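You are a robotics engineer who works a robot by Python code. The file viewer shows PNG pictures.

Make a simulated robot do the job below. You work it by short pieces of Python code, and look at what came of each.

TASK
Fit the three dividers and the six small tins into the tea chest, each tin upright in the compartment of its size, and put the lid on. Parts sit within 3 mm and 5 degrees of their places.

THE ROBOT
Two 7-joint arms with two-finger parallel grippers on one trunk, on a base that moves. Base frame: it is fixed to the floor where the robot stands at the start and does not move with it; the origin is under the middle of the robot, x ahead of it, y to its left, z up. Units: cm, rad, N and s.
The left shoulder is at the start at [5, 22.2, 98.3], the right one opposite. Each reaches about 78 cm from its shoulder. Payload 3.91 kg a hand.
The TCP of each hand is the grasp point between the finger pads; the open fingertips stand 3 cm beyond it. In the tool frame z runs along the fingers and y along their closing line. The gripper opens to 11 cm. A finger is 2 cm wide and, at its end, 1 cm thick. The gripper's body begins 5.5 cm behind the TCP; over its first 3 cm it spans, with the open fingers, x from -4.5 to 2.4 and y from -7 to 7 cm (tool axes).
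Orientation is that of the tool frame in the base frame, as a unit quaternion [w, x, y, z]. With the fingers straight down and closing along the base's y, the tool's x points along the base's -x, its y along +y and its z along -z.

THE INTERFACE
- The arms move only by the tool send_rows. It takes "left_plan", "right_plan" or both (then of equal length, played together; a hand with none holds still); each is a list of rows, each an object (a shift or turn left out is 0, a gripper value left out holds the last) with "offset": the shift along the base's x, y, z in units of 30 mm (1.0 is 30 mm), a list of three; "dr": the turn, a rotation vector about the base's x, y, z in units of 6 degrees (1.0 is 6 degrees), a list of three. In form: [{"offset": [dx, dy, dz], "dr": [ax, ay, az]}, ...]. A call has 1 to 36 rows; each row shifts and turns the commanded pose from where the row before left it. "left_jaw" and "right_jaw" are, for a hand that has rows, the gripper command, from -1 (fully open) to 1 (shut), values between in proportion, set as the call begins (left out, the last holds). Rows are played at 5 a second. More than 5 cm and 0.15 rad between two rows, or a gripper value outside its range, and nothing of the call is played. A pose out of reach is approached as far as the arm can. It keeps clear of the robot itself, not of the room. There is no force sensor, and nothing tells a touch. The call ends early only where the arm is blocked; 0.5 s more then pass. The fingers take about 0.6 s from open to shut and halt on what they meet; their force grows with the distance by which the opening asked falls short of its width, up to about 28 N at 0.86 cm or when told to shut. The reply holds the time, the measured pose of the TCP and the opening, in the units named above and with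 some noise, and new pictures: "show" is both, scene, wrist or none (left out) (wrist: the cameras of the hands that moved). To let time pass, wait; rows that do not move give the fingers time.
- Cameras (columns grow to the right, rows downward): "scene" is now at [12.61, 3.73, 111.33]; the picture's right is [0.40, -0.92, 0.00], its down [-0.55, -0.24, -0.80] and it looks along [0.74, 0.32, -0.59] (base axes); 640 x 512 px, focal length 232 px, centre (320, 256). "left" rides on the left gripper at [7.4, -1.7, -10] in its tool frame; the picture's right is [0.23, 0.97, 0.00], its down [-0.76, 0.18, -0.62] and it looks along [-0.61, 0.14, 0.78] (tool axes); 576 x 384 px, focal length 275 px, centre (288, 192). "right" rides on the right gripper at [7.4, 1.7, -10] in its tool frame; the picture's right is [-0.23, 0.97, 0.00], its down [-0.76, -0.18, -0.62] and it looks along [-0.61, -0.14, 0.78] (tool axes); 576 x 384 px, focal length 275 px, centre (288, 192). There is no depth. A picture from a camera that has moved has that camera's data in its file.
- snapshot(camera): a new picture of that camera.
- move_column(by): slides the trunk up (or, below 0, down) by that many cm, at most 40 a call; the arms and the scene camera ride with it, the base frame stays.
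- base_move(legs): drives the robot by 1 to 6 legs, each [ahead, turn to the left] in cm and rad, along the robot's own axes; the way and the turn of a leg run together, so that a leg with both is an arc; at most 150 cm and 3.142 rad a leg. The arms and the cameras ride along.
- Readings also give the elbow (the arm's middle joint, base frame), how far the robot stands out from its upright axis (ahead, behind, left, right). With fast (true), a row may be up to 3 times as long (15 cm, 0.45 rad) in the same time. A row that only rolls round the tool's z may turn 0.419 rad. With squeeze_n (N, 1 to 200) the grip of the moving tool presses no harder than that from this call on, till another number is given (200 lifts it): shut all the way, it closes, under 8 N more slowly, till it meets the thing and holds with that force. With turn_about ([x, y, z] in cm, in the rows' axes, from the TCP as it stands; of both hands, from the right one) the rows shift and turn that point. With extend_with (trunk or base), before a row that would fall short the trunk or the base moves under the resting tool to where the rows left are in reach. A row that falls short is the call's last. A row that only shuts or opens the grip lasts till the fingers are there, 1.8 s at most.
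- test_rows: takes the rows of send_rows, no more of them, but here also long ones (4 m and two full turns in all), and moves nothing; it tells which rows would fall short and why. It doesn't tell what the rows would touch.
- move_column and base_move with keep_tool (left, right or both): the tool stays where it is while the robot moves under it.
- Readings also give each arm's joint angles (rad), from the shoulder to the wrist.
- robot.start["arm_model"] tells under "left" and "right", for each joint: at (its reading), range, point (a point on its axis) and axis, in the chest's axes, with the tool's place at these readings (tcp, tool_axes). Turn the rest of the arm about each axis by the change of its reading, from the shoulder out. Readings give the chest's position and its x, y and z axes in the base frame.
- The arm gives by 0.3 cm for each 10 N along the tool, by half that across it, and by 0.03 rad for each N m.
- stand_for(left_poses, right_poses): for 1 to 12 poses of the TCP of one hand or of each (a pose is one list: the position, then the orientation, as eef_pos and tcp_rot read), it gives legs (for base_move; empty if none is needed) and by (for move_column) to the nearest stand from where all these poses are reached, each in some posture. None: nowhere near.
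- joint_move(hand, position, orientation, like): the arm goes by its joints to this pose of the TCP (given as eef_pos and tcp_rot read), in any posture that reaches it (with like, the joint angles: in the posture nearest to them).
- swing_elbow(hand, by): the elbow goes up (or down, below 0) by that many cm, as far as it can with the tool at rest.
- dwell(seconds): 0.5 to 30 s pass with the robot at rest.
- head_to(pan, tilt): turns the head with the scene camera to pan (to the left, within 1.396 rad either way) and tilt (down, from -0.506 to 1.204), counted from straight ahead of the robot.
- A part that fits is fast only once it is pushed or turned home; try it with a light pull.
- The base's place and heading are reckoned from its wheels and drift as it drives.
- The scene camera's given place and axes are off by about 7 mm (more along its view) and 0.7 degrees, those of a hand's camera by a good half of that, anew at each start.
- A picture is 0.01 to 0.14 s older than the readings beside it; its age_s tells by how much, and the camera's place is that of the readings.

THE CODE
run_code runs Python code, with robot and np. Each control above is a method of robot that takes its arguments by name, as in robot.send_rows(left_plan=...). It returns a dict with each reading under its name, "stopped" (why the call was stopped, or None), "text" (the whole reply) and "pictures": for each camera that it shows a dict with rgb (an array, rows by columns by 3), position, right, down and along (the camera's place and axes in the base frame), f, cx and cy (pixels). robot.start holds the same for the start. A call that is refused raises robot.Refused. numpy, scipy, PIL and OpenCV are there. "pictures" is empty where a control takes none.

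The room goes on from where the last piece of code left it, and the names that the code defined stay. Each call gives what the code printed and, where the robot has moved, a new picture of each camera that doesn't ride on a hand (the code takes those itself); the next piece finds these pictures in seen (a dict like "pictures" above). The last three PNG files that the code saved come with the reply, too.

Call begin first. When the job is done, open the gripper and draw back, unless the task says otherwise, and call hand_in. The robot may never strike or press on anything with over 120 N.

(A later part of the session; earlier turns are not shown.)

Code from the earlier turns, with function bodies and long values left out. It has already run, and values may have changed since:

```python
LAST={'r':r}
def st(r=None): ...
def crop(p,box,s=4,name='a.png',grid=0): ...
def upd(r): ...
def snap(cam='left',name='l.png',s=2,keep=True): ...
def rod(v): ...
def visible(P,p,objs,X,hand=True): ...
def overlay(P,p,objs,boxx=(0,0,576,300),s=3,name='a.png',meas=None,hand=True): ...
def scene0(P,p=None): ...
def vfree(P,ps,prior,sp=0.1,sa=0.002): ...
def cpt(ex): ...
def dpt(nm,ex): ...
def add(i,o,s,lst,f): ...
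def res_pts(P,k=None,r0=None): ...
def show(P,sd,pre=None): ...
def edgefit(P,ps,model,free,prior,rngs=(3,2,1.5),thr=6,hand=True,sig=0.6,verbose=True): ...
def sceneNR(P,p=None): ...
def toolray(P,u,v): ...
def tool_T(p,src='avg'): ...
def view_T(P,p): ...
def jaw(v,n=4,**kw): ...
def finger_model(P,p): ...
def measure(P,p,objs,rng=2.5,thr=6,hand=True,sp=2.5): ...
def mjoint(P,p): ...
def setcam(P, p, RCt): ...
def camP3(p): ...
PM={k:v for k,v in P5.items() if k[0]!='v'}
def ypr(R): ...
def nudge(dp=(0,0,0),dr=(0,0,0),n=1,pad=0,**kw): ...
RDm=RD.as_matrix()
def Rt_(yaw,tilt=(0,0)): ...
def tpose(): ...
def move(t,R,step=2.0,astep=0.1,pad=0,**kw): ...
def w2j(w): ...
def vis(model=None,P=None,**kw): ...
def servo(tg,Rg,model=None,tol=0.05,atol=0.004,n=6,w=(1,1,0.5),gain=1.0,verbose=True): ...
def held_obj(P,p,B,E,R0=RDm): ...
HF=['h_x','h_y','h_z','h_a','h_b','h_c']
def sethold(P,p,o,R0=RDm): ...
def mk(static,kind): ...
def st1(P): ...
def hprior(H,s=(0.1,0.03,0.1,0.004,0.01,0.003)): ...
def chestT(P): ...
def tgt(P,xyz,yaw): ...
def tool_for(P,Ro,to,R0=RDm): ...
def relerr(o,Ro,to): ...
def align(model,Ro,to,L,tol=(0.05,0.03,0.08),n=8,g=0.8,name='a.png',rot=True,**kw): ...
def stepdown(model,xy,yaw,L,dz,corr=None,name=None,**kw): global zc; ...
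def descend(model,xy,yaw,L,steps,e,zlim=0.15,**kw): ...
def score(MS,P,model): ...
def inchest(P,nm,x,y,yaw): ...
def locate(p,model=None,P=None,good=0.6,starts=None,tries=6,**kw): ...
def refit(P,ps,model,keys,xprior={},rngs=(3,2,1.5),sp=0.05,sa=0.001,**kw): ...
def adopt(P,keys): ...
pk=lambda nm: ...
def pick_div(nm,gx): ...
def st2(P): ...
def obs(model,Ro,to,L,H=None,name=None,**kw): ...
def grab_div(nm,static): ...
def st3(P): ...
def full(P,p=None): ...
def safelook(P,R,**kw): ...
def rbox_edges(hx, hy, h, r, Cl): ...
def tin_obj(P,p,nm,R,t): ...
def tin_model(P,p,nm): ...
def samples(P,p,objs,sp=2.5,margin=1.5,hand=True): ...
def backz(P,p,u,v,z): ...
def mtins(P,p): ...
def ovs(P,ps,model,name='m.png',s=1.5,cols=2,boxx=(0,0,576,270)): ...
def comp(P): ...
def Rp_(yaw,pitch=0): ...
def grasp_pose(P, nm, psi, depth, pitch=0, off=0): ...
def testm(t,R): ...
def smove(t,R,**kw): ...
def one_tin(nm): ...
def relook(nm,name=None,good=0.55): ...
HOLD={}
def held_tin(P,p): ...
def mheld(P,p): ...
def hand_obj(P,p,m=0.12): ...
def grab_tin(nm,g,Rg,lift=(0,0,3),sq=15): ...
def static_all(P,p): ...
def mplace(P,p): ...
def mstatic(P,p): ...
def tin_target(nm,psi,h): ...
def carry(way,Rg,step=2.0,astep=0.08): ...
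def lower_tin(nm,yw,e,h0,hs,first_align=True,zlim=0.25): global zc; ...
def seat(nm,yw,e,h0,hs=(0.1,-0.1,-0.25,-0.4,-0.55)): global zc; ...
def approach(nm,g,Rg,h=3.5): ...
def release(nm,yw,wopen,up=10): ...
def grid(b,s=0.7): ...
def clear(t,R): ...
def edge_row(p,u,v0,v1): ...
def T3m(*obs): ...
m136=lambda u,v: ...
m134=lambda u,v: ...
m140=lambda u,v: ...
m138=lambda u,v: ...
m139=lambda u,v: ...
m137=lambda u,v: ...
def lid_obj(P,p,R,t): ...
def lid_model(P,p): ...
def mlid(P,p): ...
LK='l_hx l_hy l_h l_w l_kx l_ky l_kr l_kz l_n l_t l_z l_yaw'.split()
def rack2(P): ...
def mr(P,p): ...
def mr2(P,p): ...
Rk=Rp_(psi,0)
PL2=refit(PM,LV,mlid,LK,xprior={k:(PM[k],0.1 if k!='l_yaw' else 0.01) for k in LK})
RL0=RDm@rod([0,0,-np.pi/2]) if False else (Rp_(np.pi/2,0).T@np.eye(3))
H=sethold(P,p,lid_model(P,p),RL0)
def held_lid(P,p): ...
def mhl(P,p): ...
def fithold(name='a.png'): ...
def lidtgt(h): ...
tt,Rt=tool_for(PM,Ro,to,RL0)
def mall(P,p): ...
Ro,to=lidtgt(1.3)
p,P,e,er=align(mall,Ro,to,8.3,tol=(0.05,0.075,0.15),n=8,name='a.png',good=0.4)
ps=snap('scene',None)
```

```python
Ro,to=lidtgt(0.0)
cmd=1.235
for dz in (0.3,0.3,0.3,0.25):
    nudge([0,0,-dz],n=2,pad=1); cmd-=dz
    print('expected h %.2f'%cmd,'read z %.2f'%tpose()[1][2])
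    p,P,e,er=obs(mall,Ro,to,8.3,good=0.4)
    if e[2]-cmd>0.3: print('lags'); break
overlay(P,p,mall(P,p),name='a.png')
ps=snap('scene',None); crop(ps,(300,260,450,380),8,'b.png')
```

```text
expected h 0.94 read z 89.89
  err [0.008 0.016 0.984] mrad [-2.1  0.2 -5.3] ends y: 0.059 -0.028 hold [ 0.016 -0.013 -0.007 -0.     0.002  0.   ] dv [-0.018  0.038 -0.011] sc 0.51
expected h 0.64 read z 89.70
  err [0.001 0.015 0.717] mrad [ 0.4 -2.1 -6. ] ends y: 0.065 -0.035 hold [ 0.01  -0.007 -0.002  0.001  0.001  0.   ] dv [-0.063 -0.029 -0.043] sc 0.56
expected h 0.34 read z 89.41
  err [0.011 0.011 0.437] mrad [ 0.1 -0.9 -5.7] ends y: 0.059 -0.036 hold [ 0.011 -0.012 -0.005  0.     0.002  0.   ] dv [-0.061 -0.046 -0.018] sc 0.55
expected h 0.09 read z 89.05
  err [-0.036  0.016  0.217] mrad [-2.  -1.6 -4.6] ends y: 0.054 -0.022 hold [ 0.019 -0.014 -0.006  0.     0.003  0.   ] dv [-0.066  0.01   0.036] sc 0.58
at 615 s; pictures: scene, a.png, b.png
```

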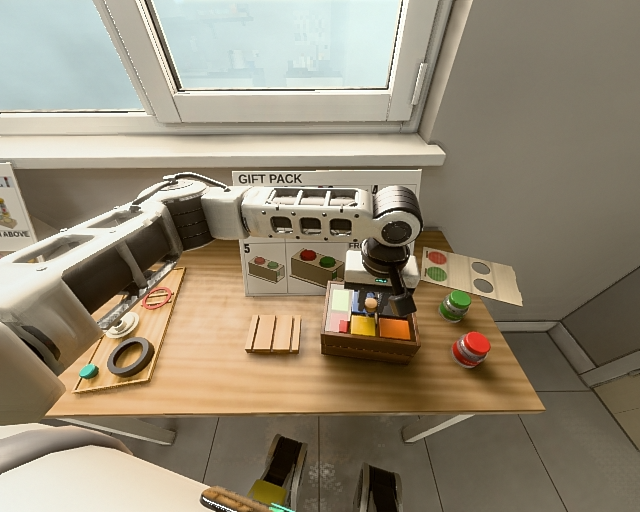

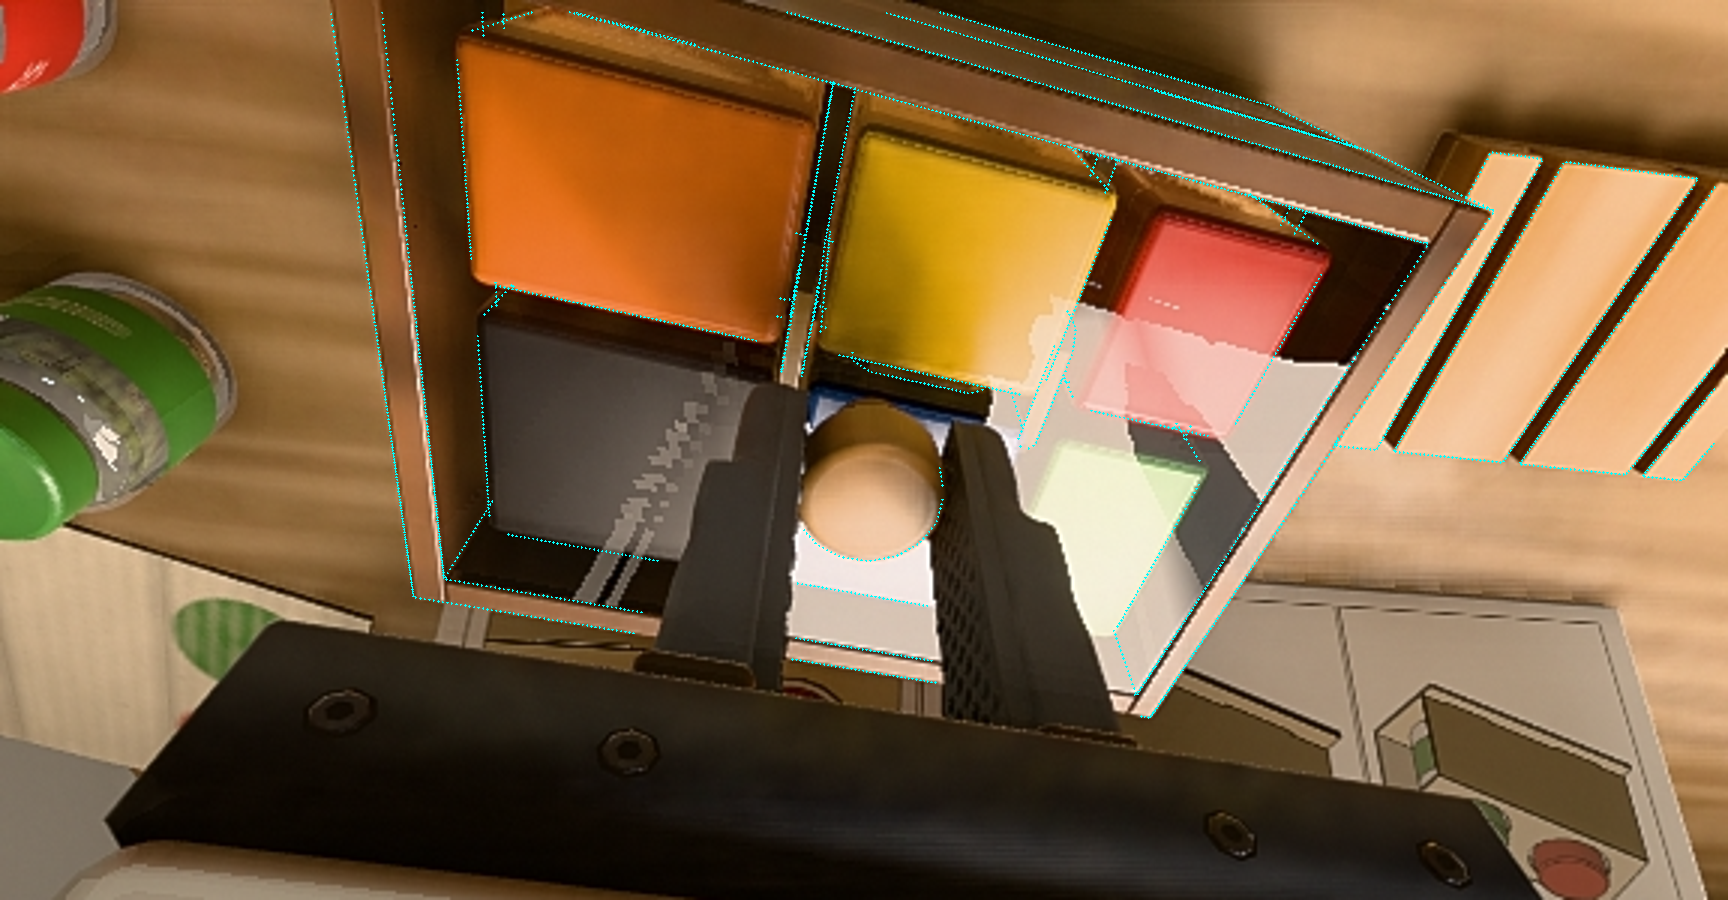

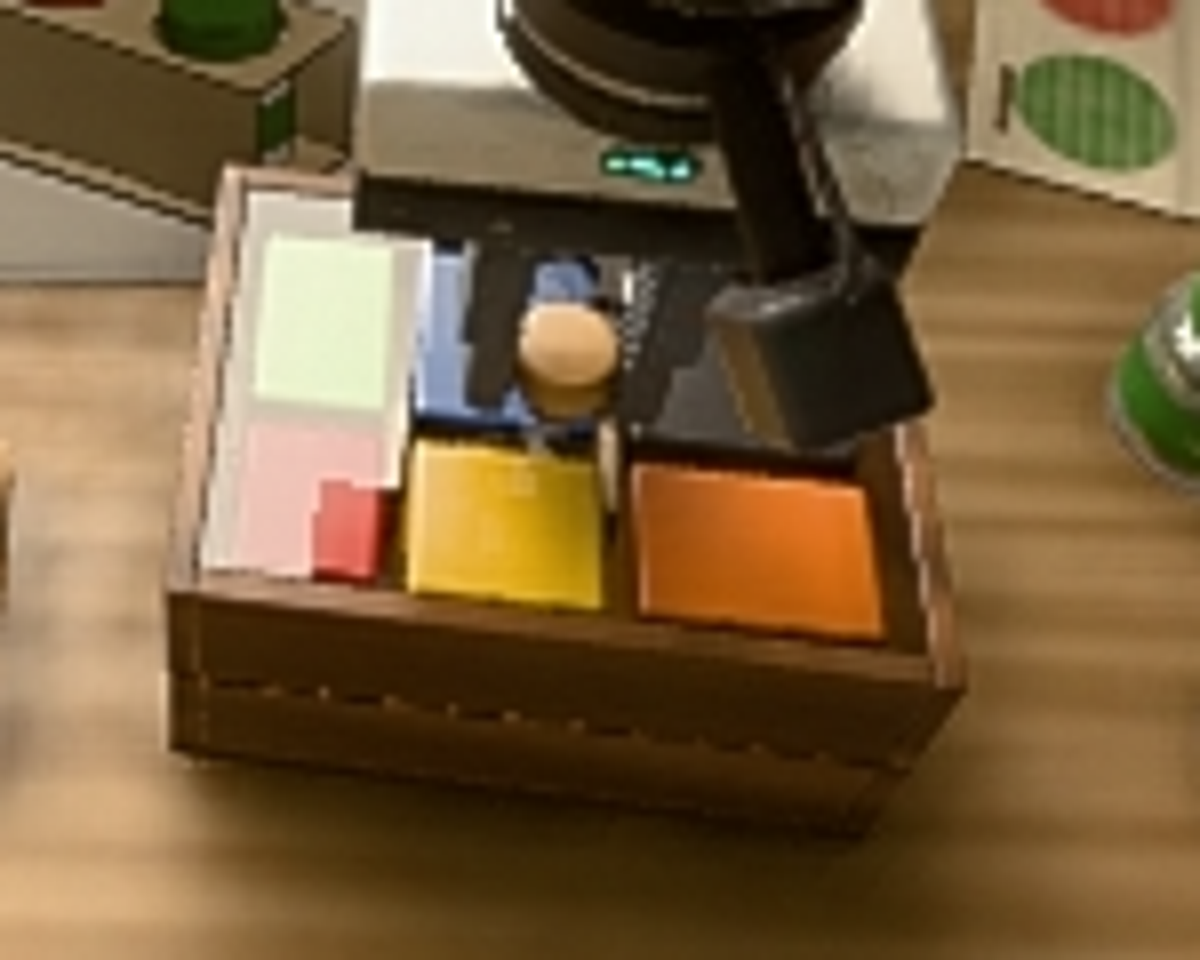

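```python
for dz in (0.15,0.15,0.15,0.15,0.12):
    nudge([0,0,-dz],n=1,pad=2); cmd-=dz
    print('commanded h %.2f'%cmd,'read z %.2f'%tpose()[1][2],'w',LAST['r']['left_grip_width'])
    p,P,e,er=obs(mall,Ro,to,8.3,good=0.4)
    if e[2]-cmd>0.55: break
overlay(P,p,mall(P,p),name='a.png')
ps=snap('scene',None); crop(ps,(300,260,450,380),8,'b.png')
```

```text
commanded h -0.06 read z 89.01 w 2.48
  err [-0.044  0.02   0.051] mrad [-0.3 -2.  -5.2] ends y: 0.063 -0.023 hold [ 0.006 -0.007 -0.003  0.002  0.001  0.   ] dv [-0.023  0.015 -0.069] sc 0.55
commanded h -0.21 read z 88.96 w 2.48
  err [-0.036  0.024  0.003] mrad [-1.2  4.  -4.4] ends y: 0.060 -0.013 hold [ 0.011 -0.014 -0.01   0.     0.002 -0.001] dv [-0.043  0.068 -0.052] sc 0.53
commanded h -0.36 read z 88.94 w 2.48
  err [-0.046  0.03   0.   ] mrad [ 0.9  2.4 -5.3] ends y: 0.074 -0.013 hold [ 0.004 -0.002 -0.005  0.001  0.001  0.   ] dv [-0.004  0.081 -0.041] sc 0.55
commanded h -0.52 read z 88.94 w 2.48
  err [-0.042  0.03   0.004] mrad [ 1.1  2.  -5.1] ends y: 0.072 -0.012 hold [ 0.008  0.002 -0.009  0.001  0.002 -0.   ] dv [-0.007  0.083 -0.038] sc 0.53
commanded h -0.64 read z 88.94 w 2.48
  err [-0.039  0.027  0.012] mrad [ 0.9  1.3 -5.4] ends y: 0.072 -0.018 hold [ 0.013  0.006 -0.013  0.     0.002 -0.   ] dv [ 0.005  0.072 -0.029] sc 0.53
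at 618 s; pictures: scene, a.png, b.png
```

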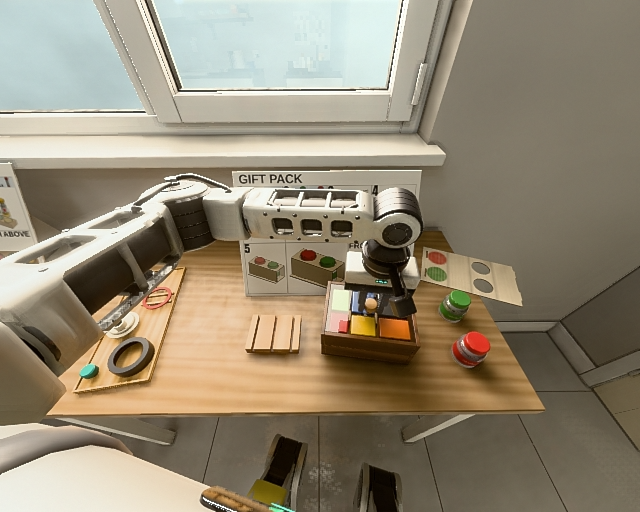

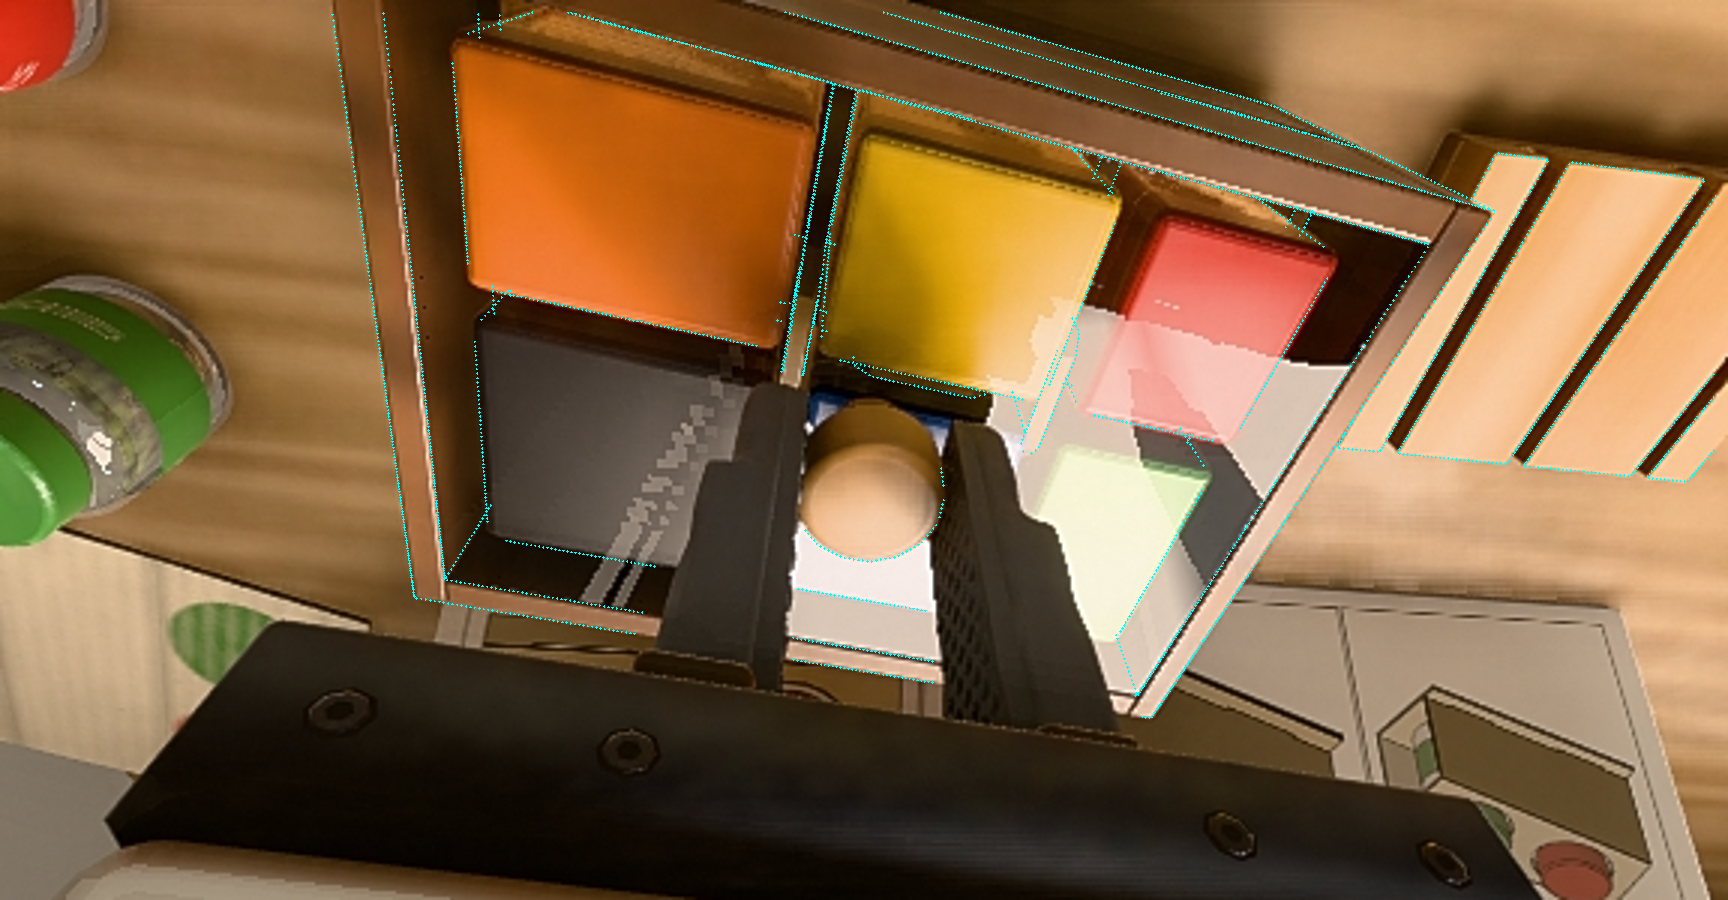

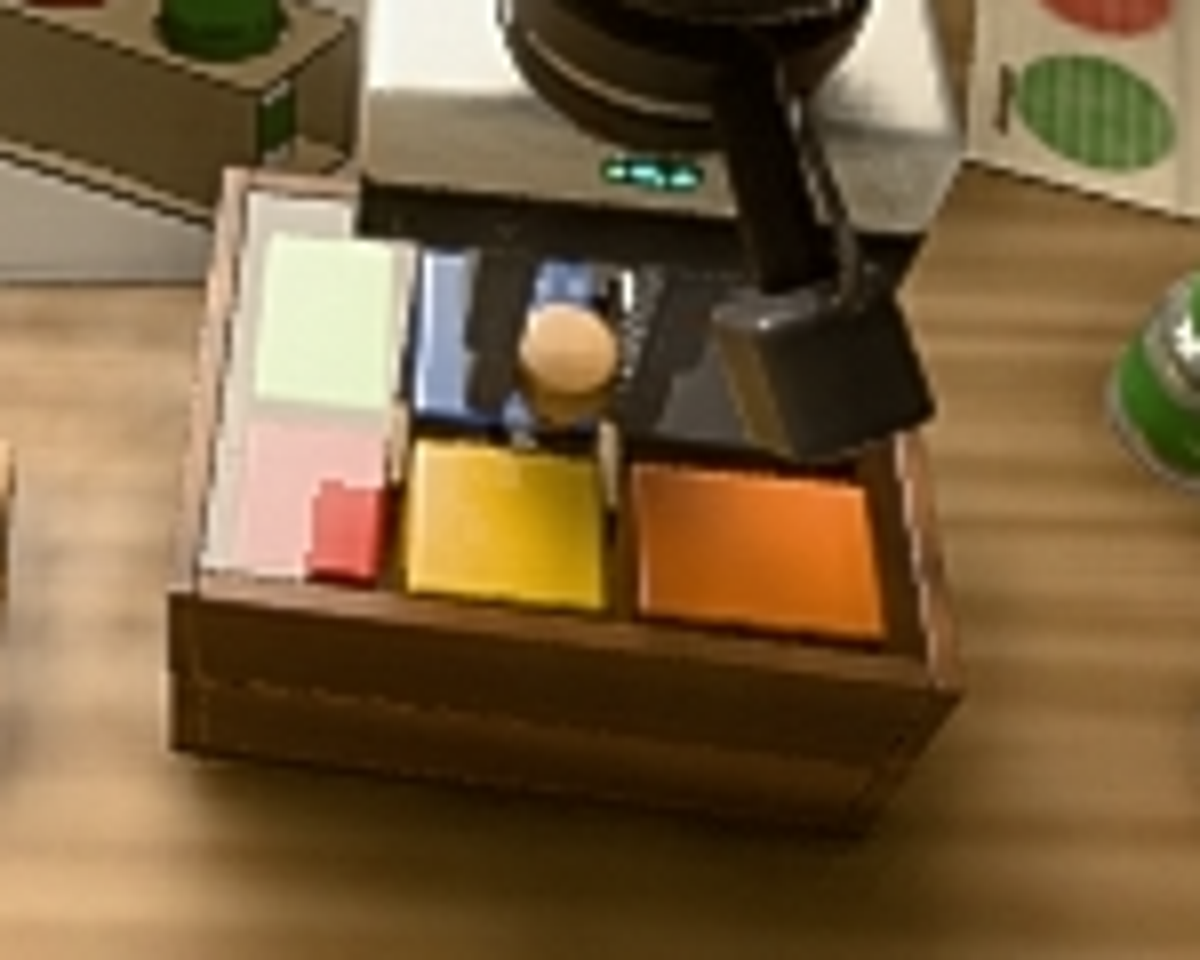

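```python
nudge([0,0,0.42],n=2,pad=1)
print(jaw(w2j(3.4),4)); print(jaw(w2j(6.0),3))
nudge([0,0,4],n=5,pad=1); jaw(-1,3); st()
Ro,to=lidtgt(0.0)
PM.update(l_n=to[0],l_t=to[1],l_z=to[2],l_yaw=PM['c_yaw']-np.pi/2,l_rx=0.,l_ry=0.)
def mfin(P,p): return static_all(P,p)+[rack2(P),lid_model(P,p)]
mfin.perview=True
FV=[snap(name=None)]
for t_,y,pi_ in (((67,-18,95),-0.145,0.15),((70,-14,96),-1.3,0.1),((69,-21,96),0.6,0.1)):
    t_=np.array(t_,float); print(clear(t_,Rp_(y,pi_)))
    smove(t_,Rp_(y,pi_),pad=2,astep=0.09); FV.append(snap(name=None))
KF=['l_n','l_t','l_z','l_yaw','l_rx','l_ry']
PF=refit(PM,FV,mfin,KF,xprior={k:(PM[k],0.3 if k in('l_n','l_t','l_z') else 0.03) for k in KF},sp=0.1,sa=0.002)
print(relerr(lid_model(PF,FV[0]),Ro,to))
ovs(PF,FV,mfin,name='m.png'); crop(FV[1],(100,0,480,260),4,'b.png'); crop(FV[2],(100,0,480,260),4,'c.png')
```

```text
3.39
5.96
time 624.0; left_eef_pos [73.66, 3.34, 92.65]; left_tcp_rot [0.003, -0.082, 0.997, 0.0]; left_grip_width 10.99; left_joint angles [1.414, 0.237, -1.447, 1.742, 1.429, -1.682, 1.623]; left_elbow [68.15, 31.75, 108.91]; robot x, y, heading [34.97, 3.15, 0.033]; chest position [35.23, 3.29, 113.24]; 
[35.7 33.4 19.1 77.3]
[29.5 27.2 13.6 69.3]
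[31.1 28.8 15.9 79.7]
rng 3 n 3761 of 5282 med|r| 0.267 inl 0.71
rng 2 n 3629 of 5333 med|r| 0.215 inl 0.79
rng 1.5 n 3543 of 5327 med|r| 0.185 inl 0.81
l_n=71.483(0.006), l_t=-18.409(0.004), l_z=81.060(0.009), l_yaw=-1.718(0.001), l_rx=0.002(0.001), l_ry=0.006(0.001)
scores [np.float64(0.5), np.float64(0.46), np.float64(0.38), np.float64(0.35)]
(array([-0.026,  0.014,  0.033]), array([-0.006,  0.001, -0.003]))
at 633 s; pictures: scene, m.png, b.png, c.png
```

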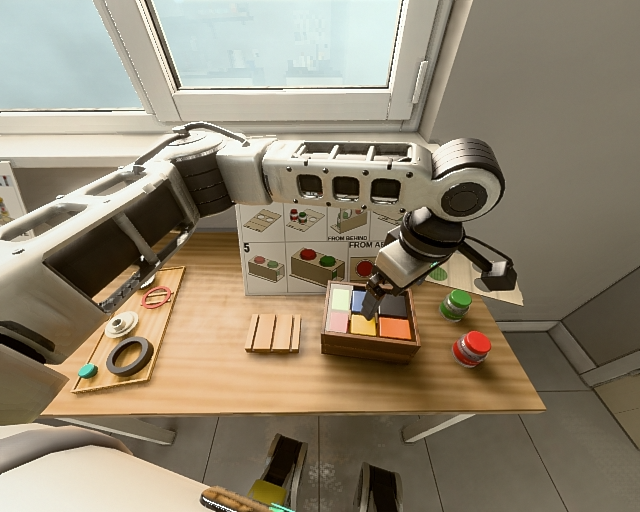

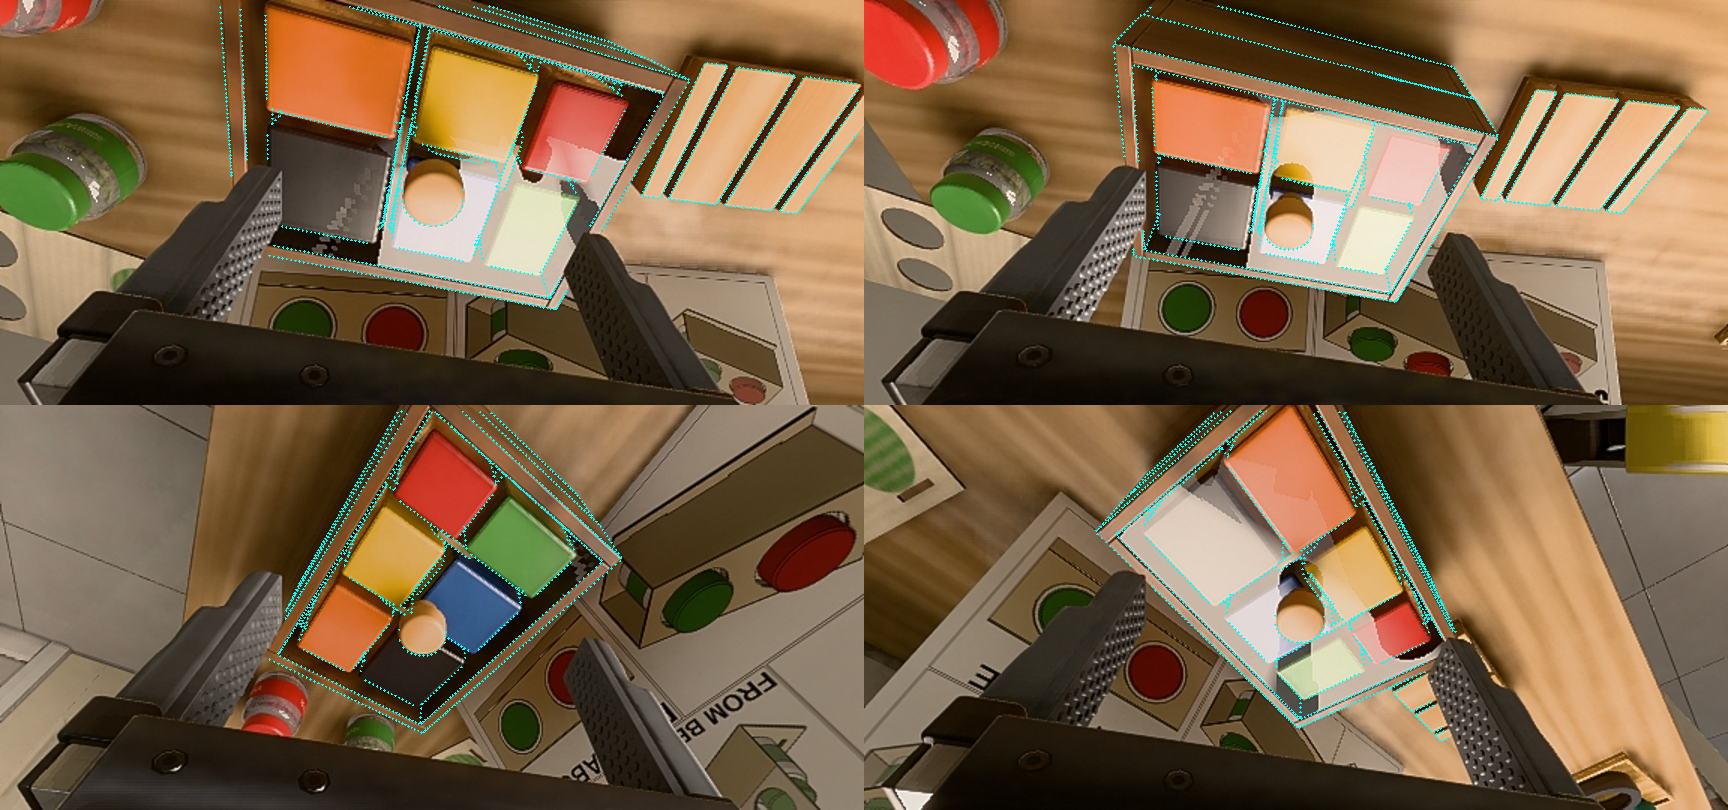

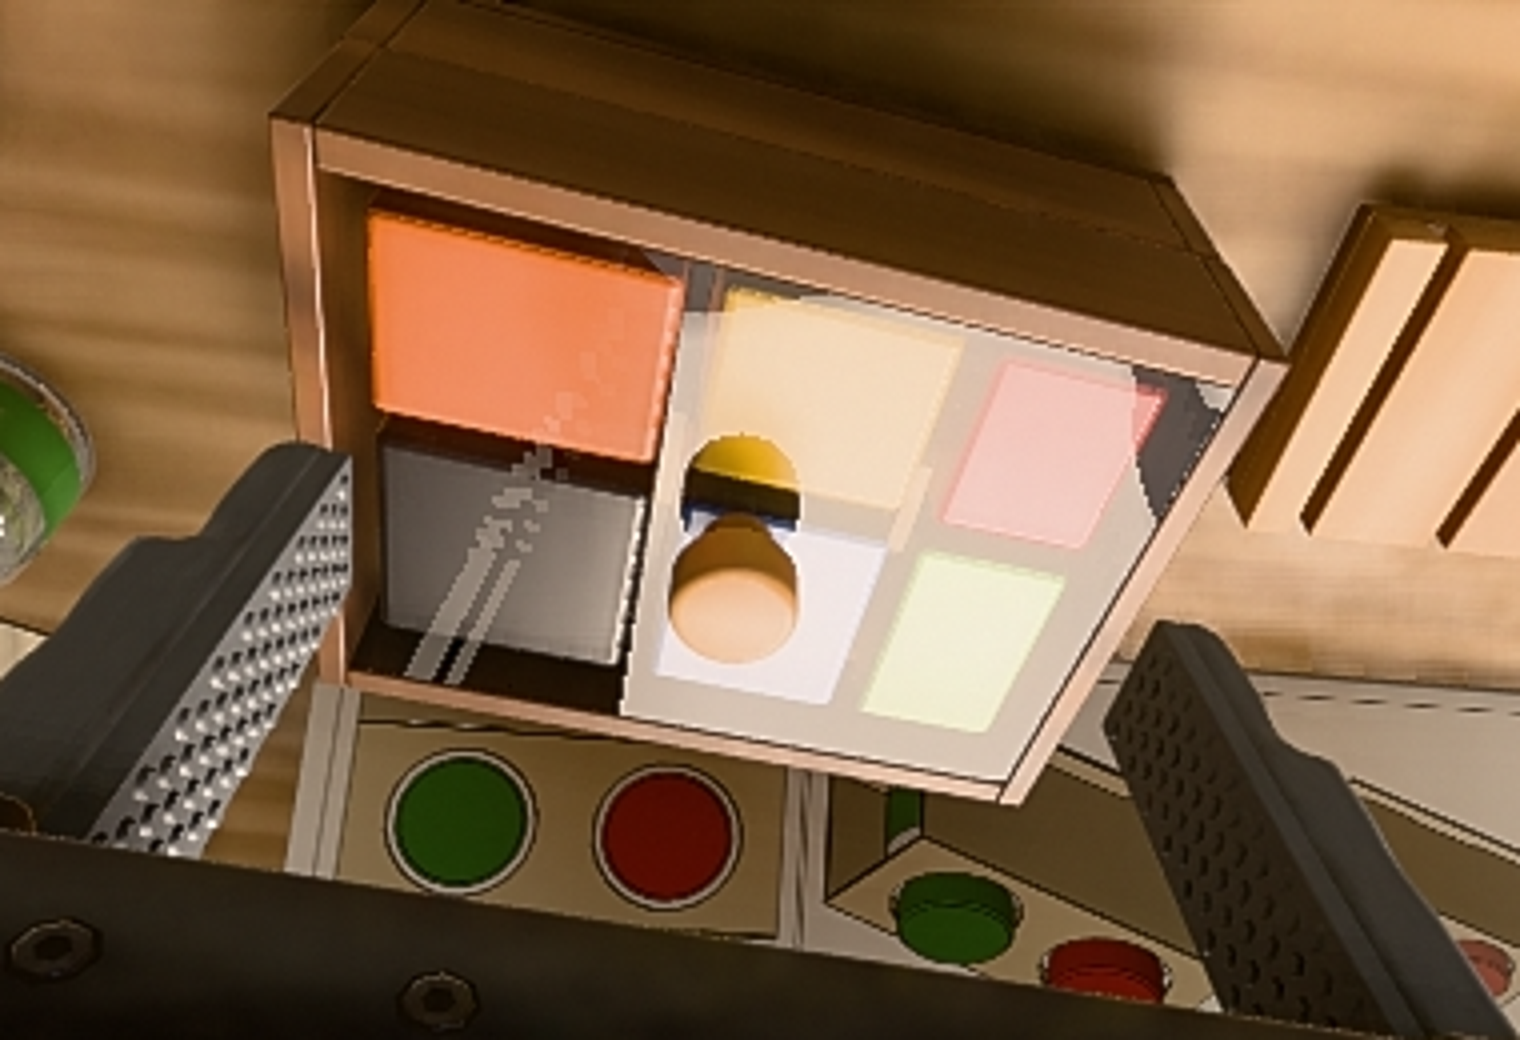

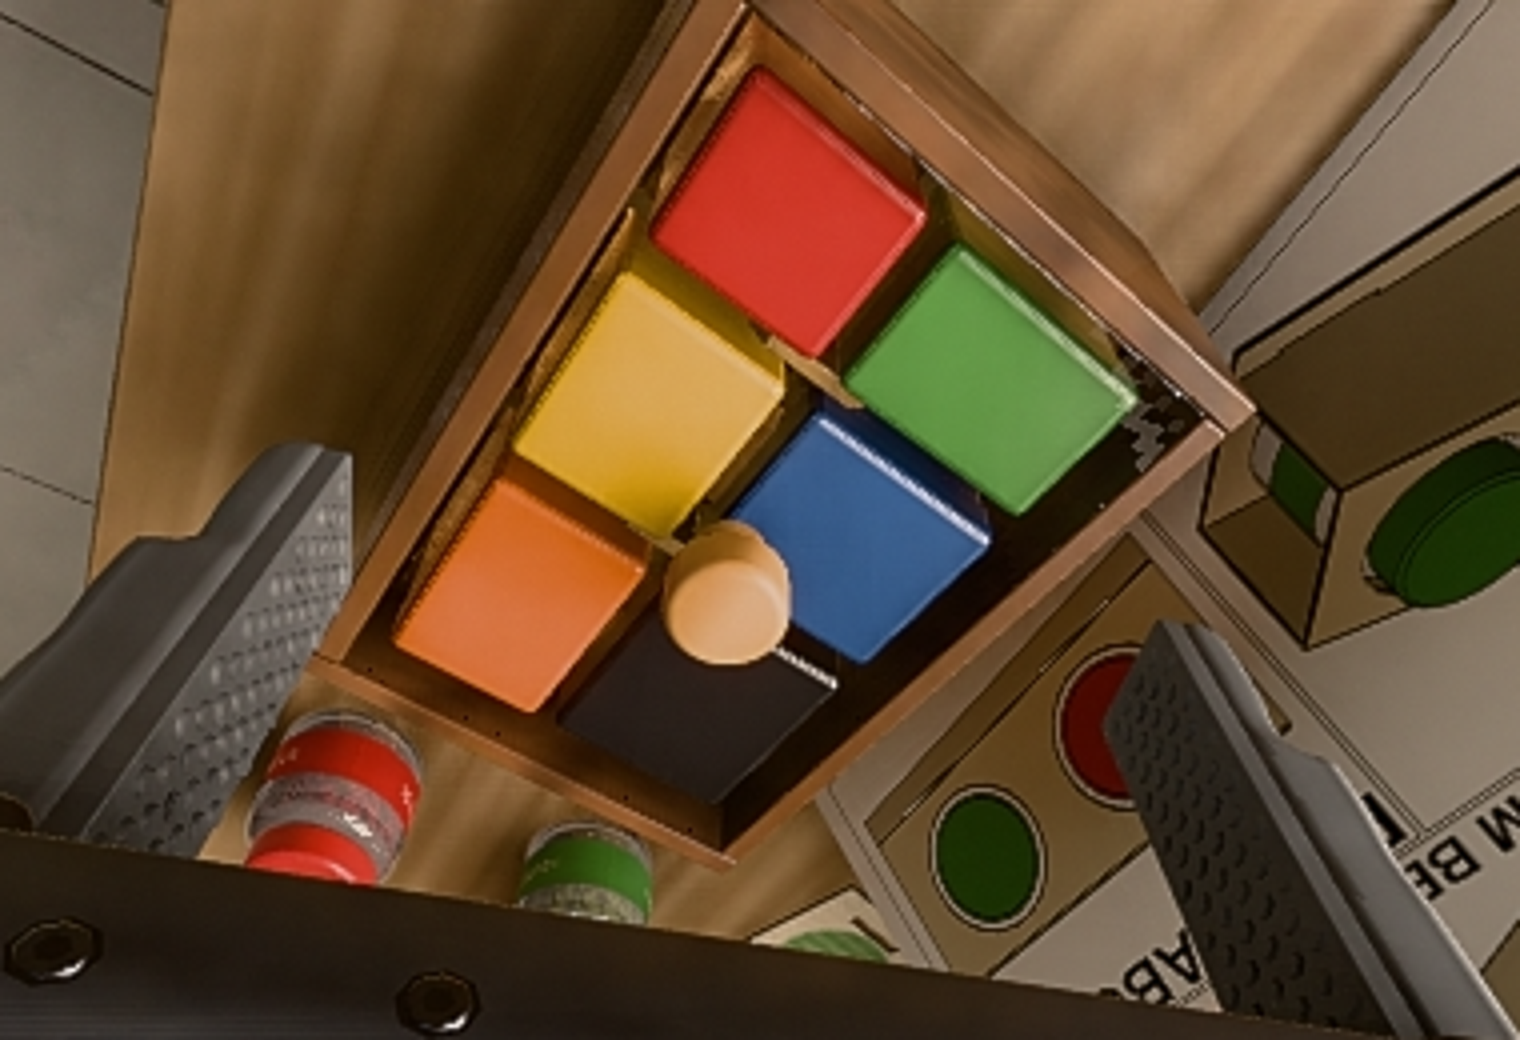

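```python
for w_,y in (((70,-15,100),0.3),((72,0,100),0.3),((72,14,100),0.4),((70,32,100),0.6)):
    w_=np.array(w_,float); print(clear(w_,Rp_(y))); smove(w_,Rp_(y),astep=0.09)
upd(robot.dwell(seconds=2)); st()
ps=snap('scene','s.png',2); crop(ps,(300,260,450,380),8,'b.png')
print(LAST['r']['right_eef_pos'],LAST['r']['right_grip_width'])
```

```text
[30.3 28.8 17.9 73. ]
[28.3 26.9 16.2 58.3]
[27.9 26.4 15.8 45.8]
[29.4 27.6 24.3 33.8]
time 643.0; left_eef_pos [57.51, 51.17, 99.92]; left_tcp_rot [-0.001, -0.433, 0.901, 0.003]; left_grip_width 10.99; left_joint angles [1.424, 1.967, -1.274, 2.138, 1.7, -1.682, 1.051]; left_elbow [29.04, 53.48, 115.69]; robot x, y, heading [34.97, 3.15, 0.033]; chest position [35.22, 3.21, 113.66]; 
[62.41, -33.98, 116.94] 11.0
at 643 s; pictures: scene, s.png, b.png
```

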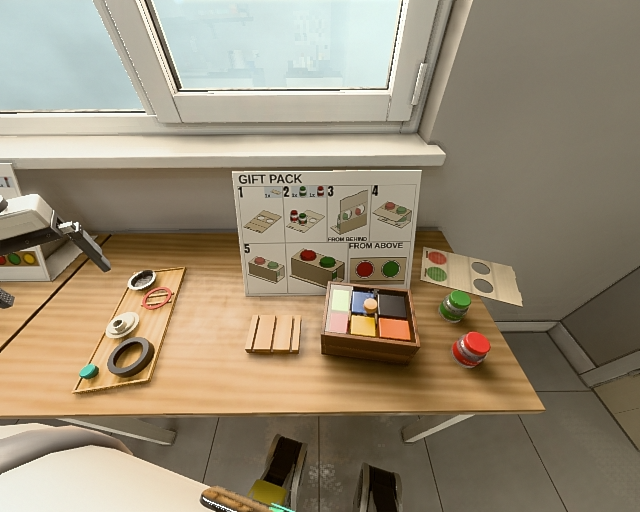

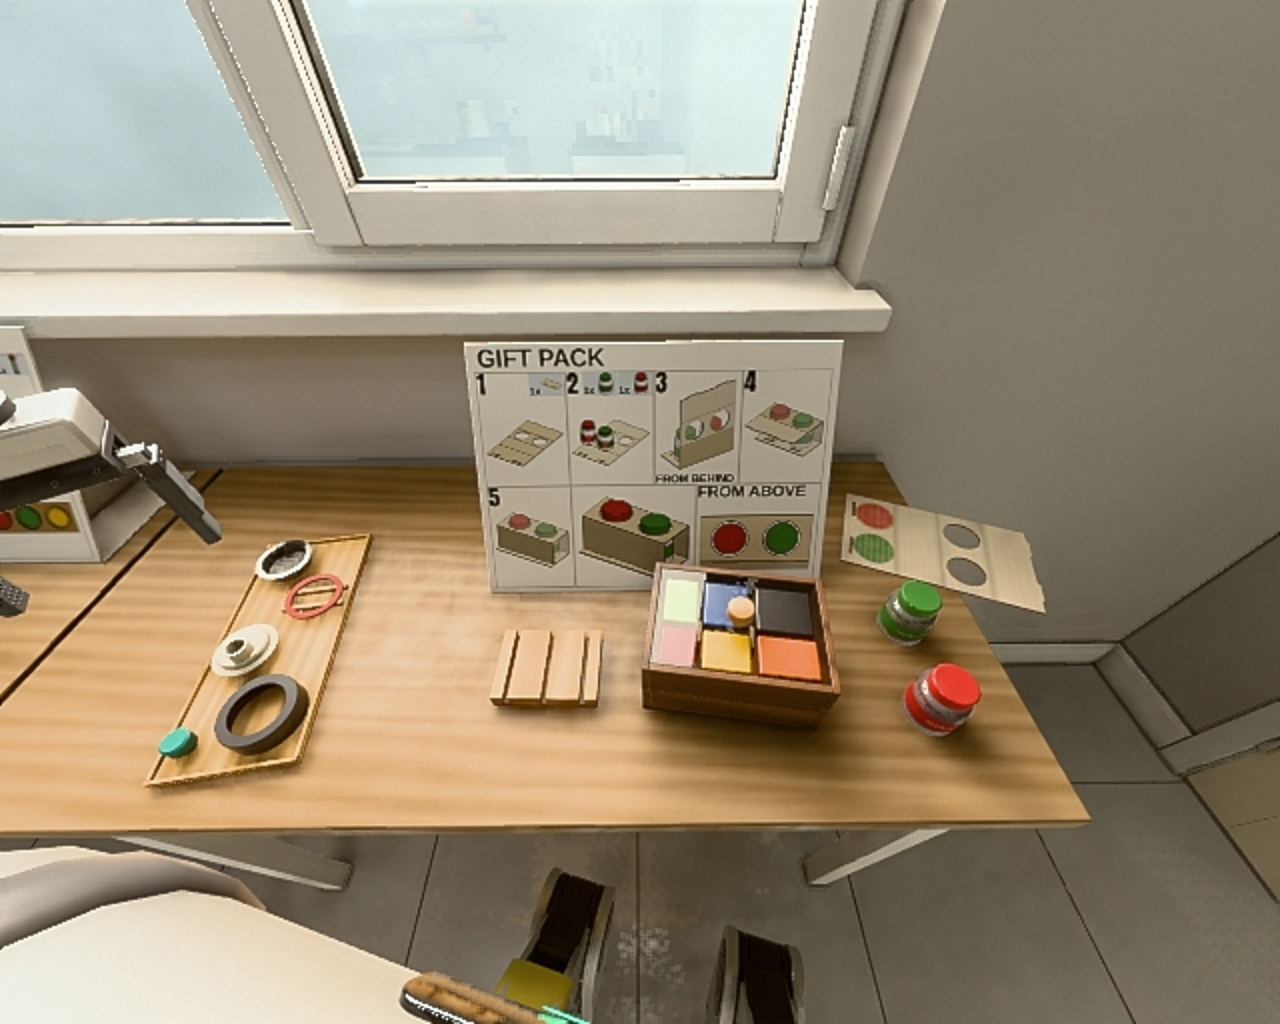

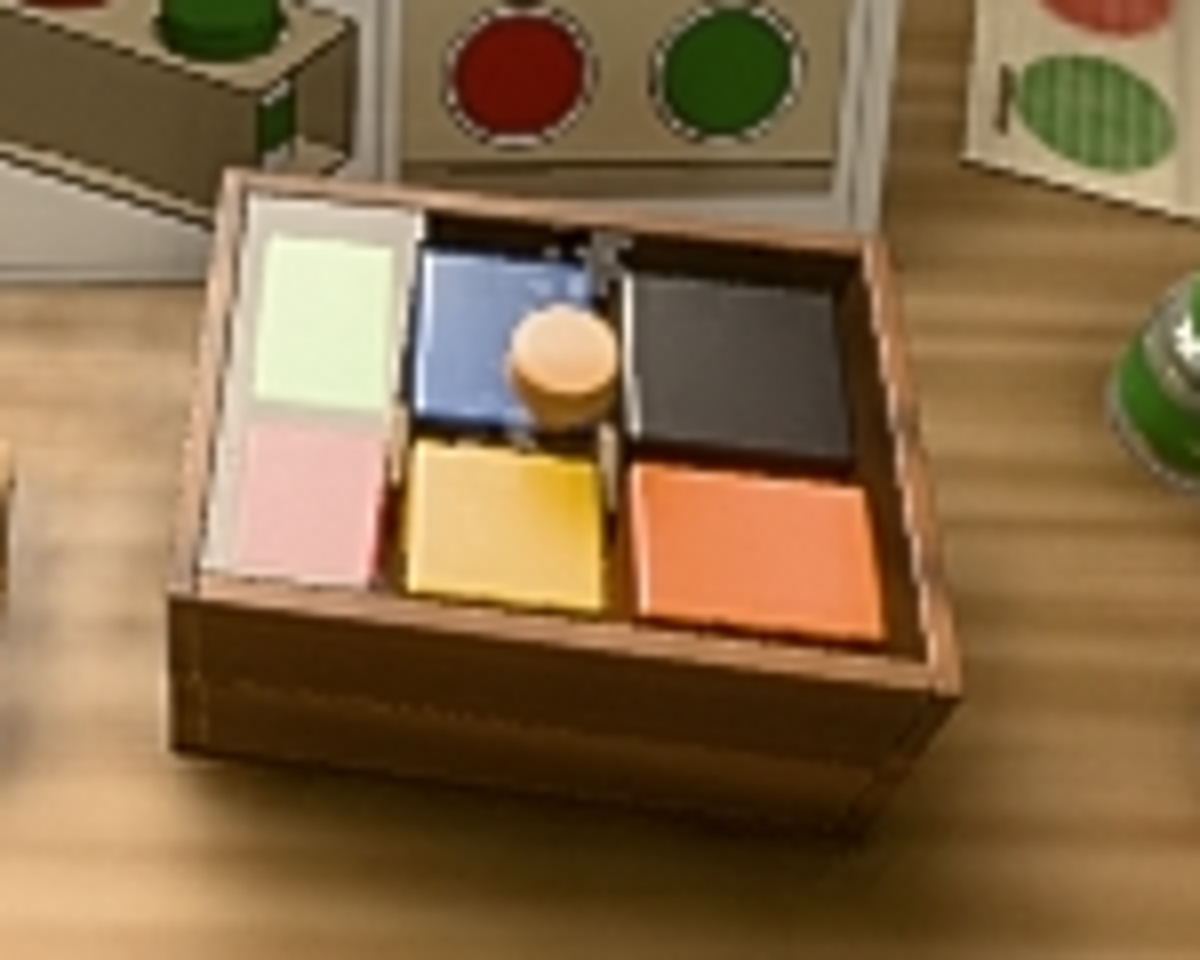

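Request:
hand_in()

```text
Handed in.
```

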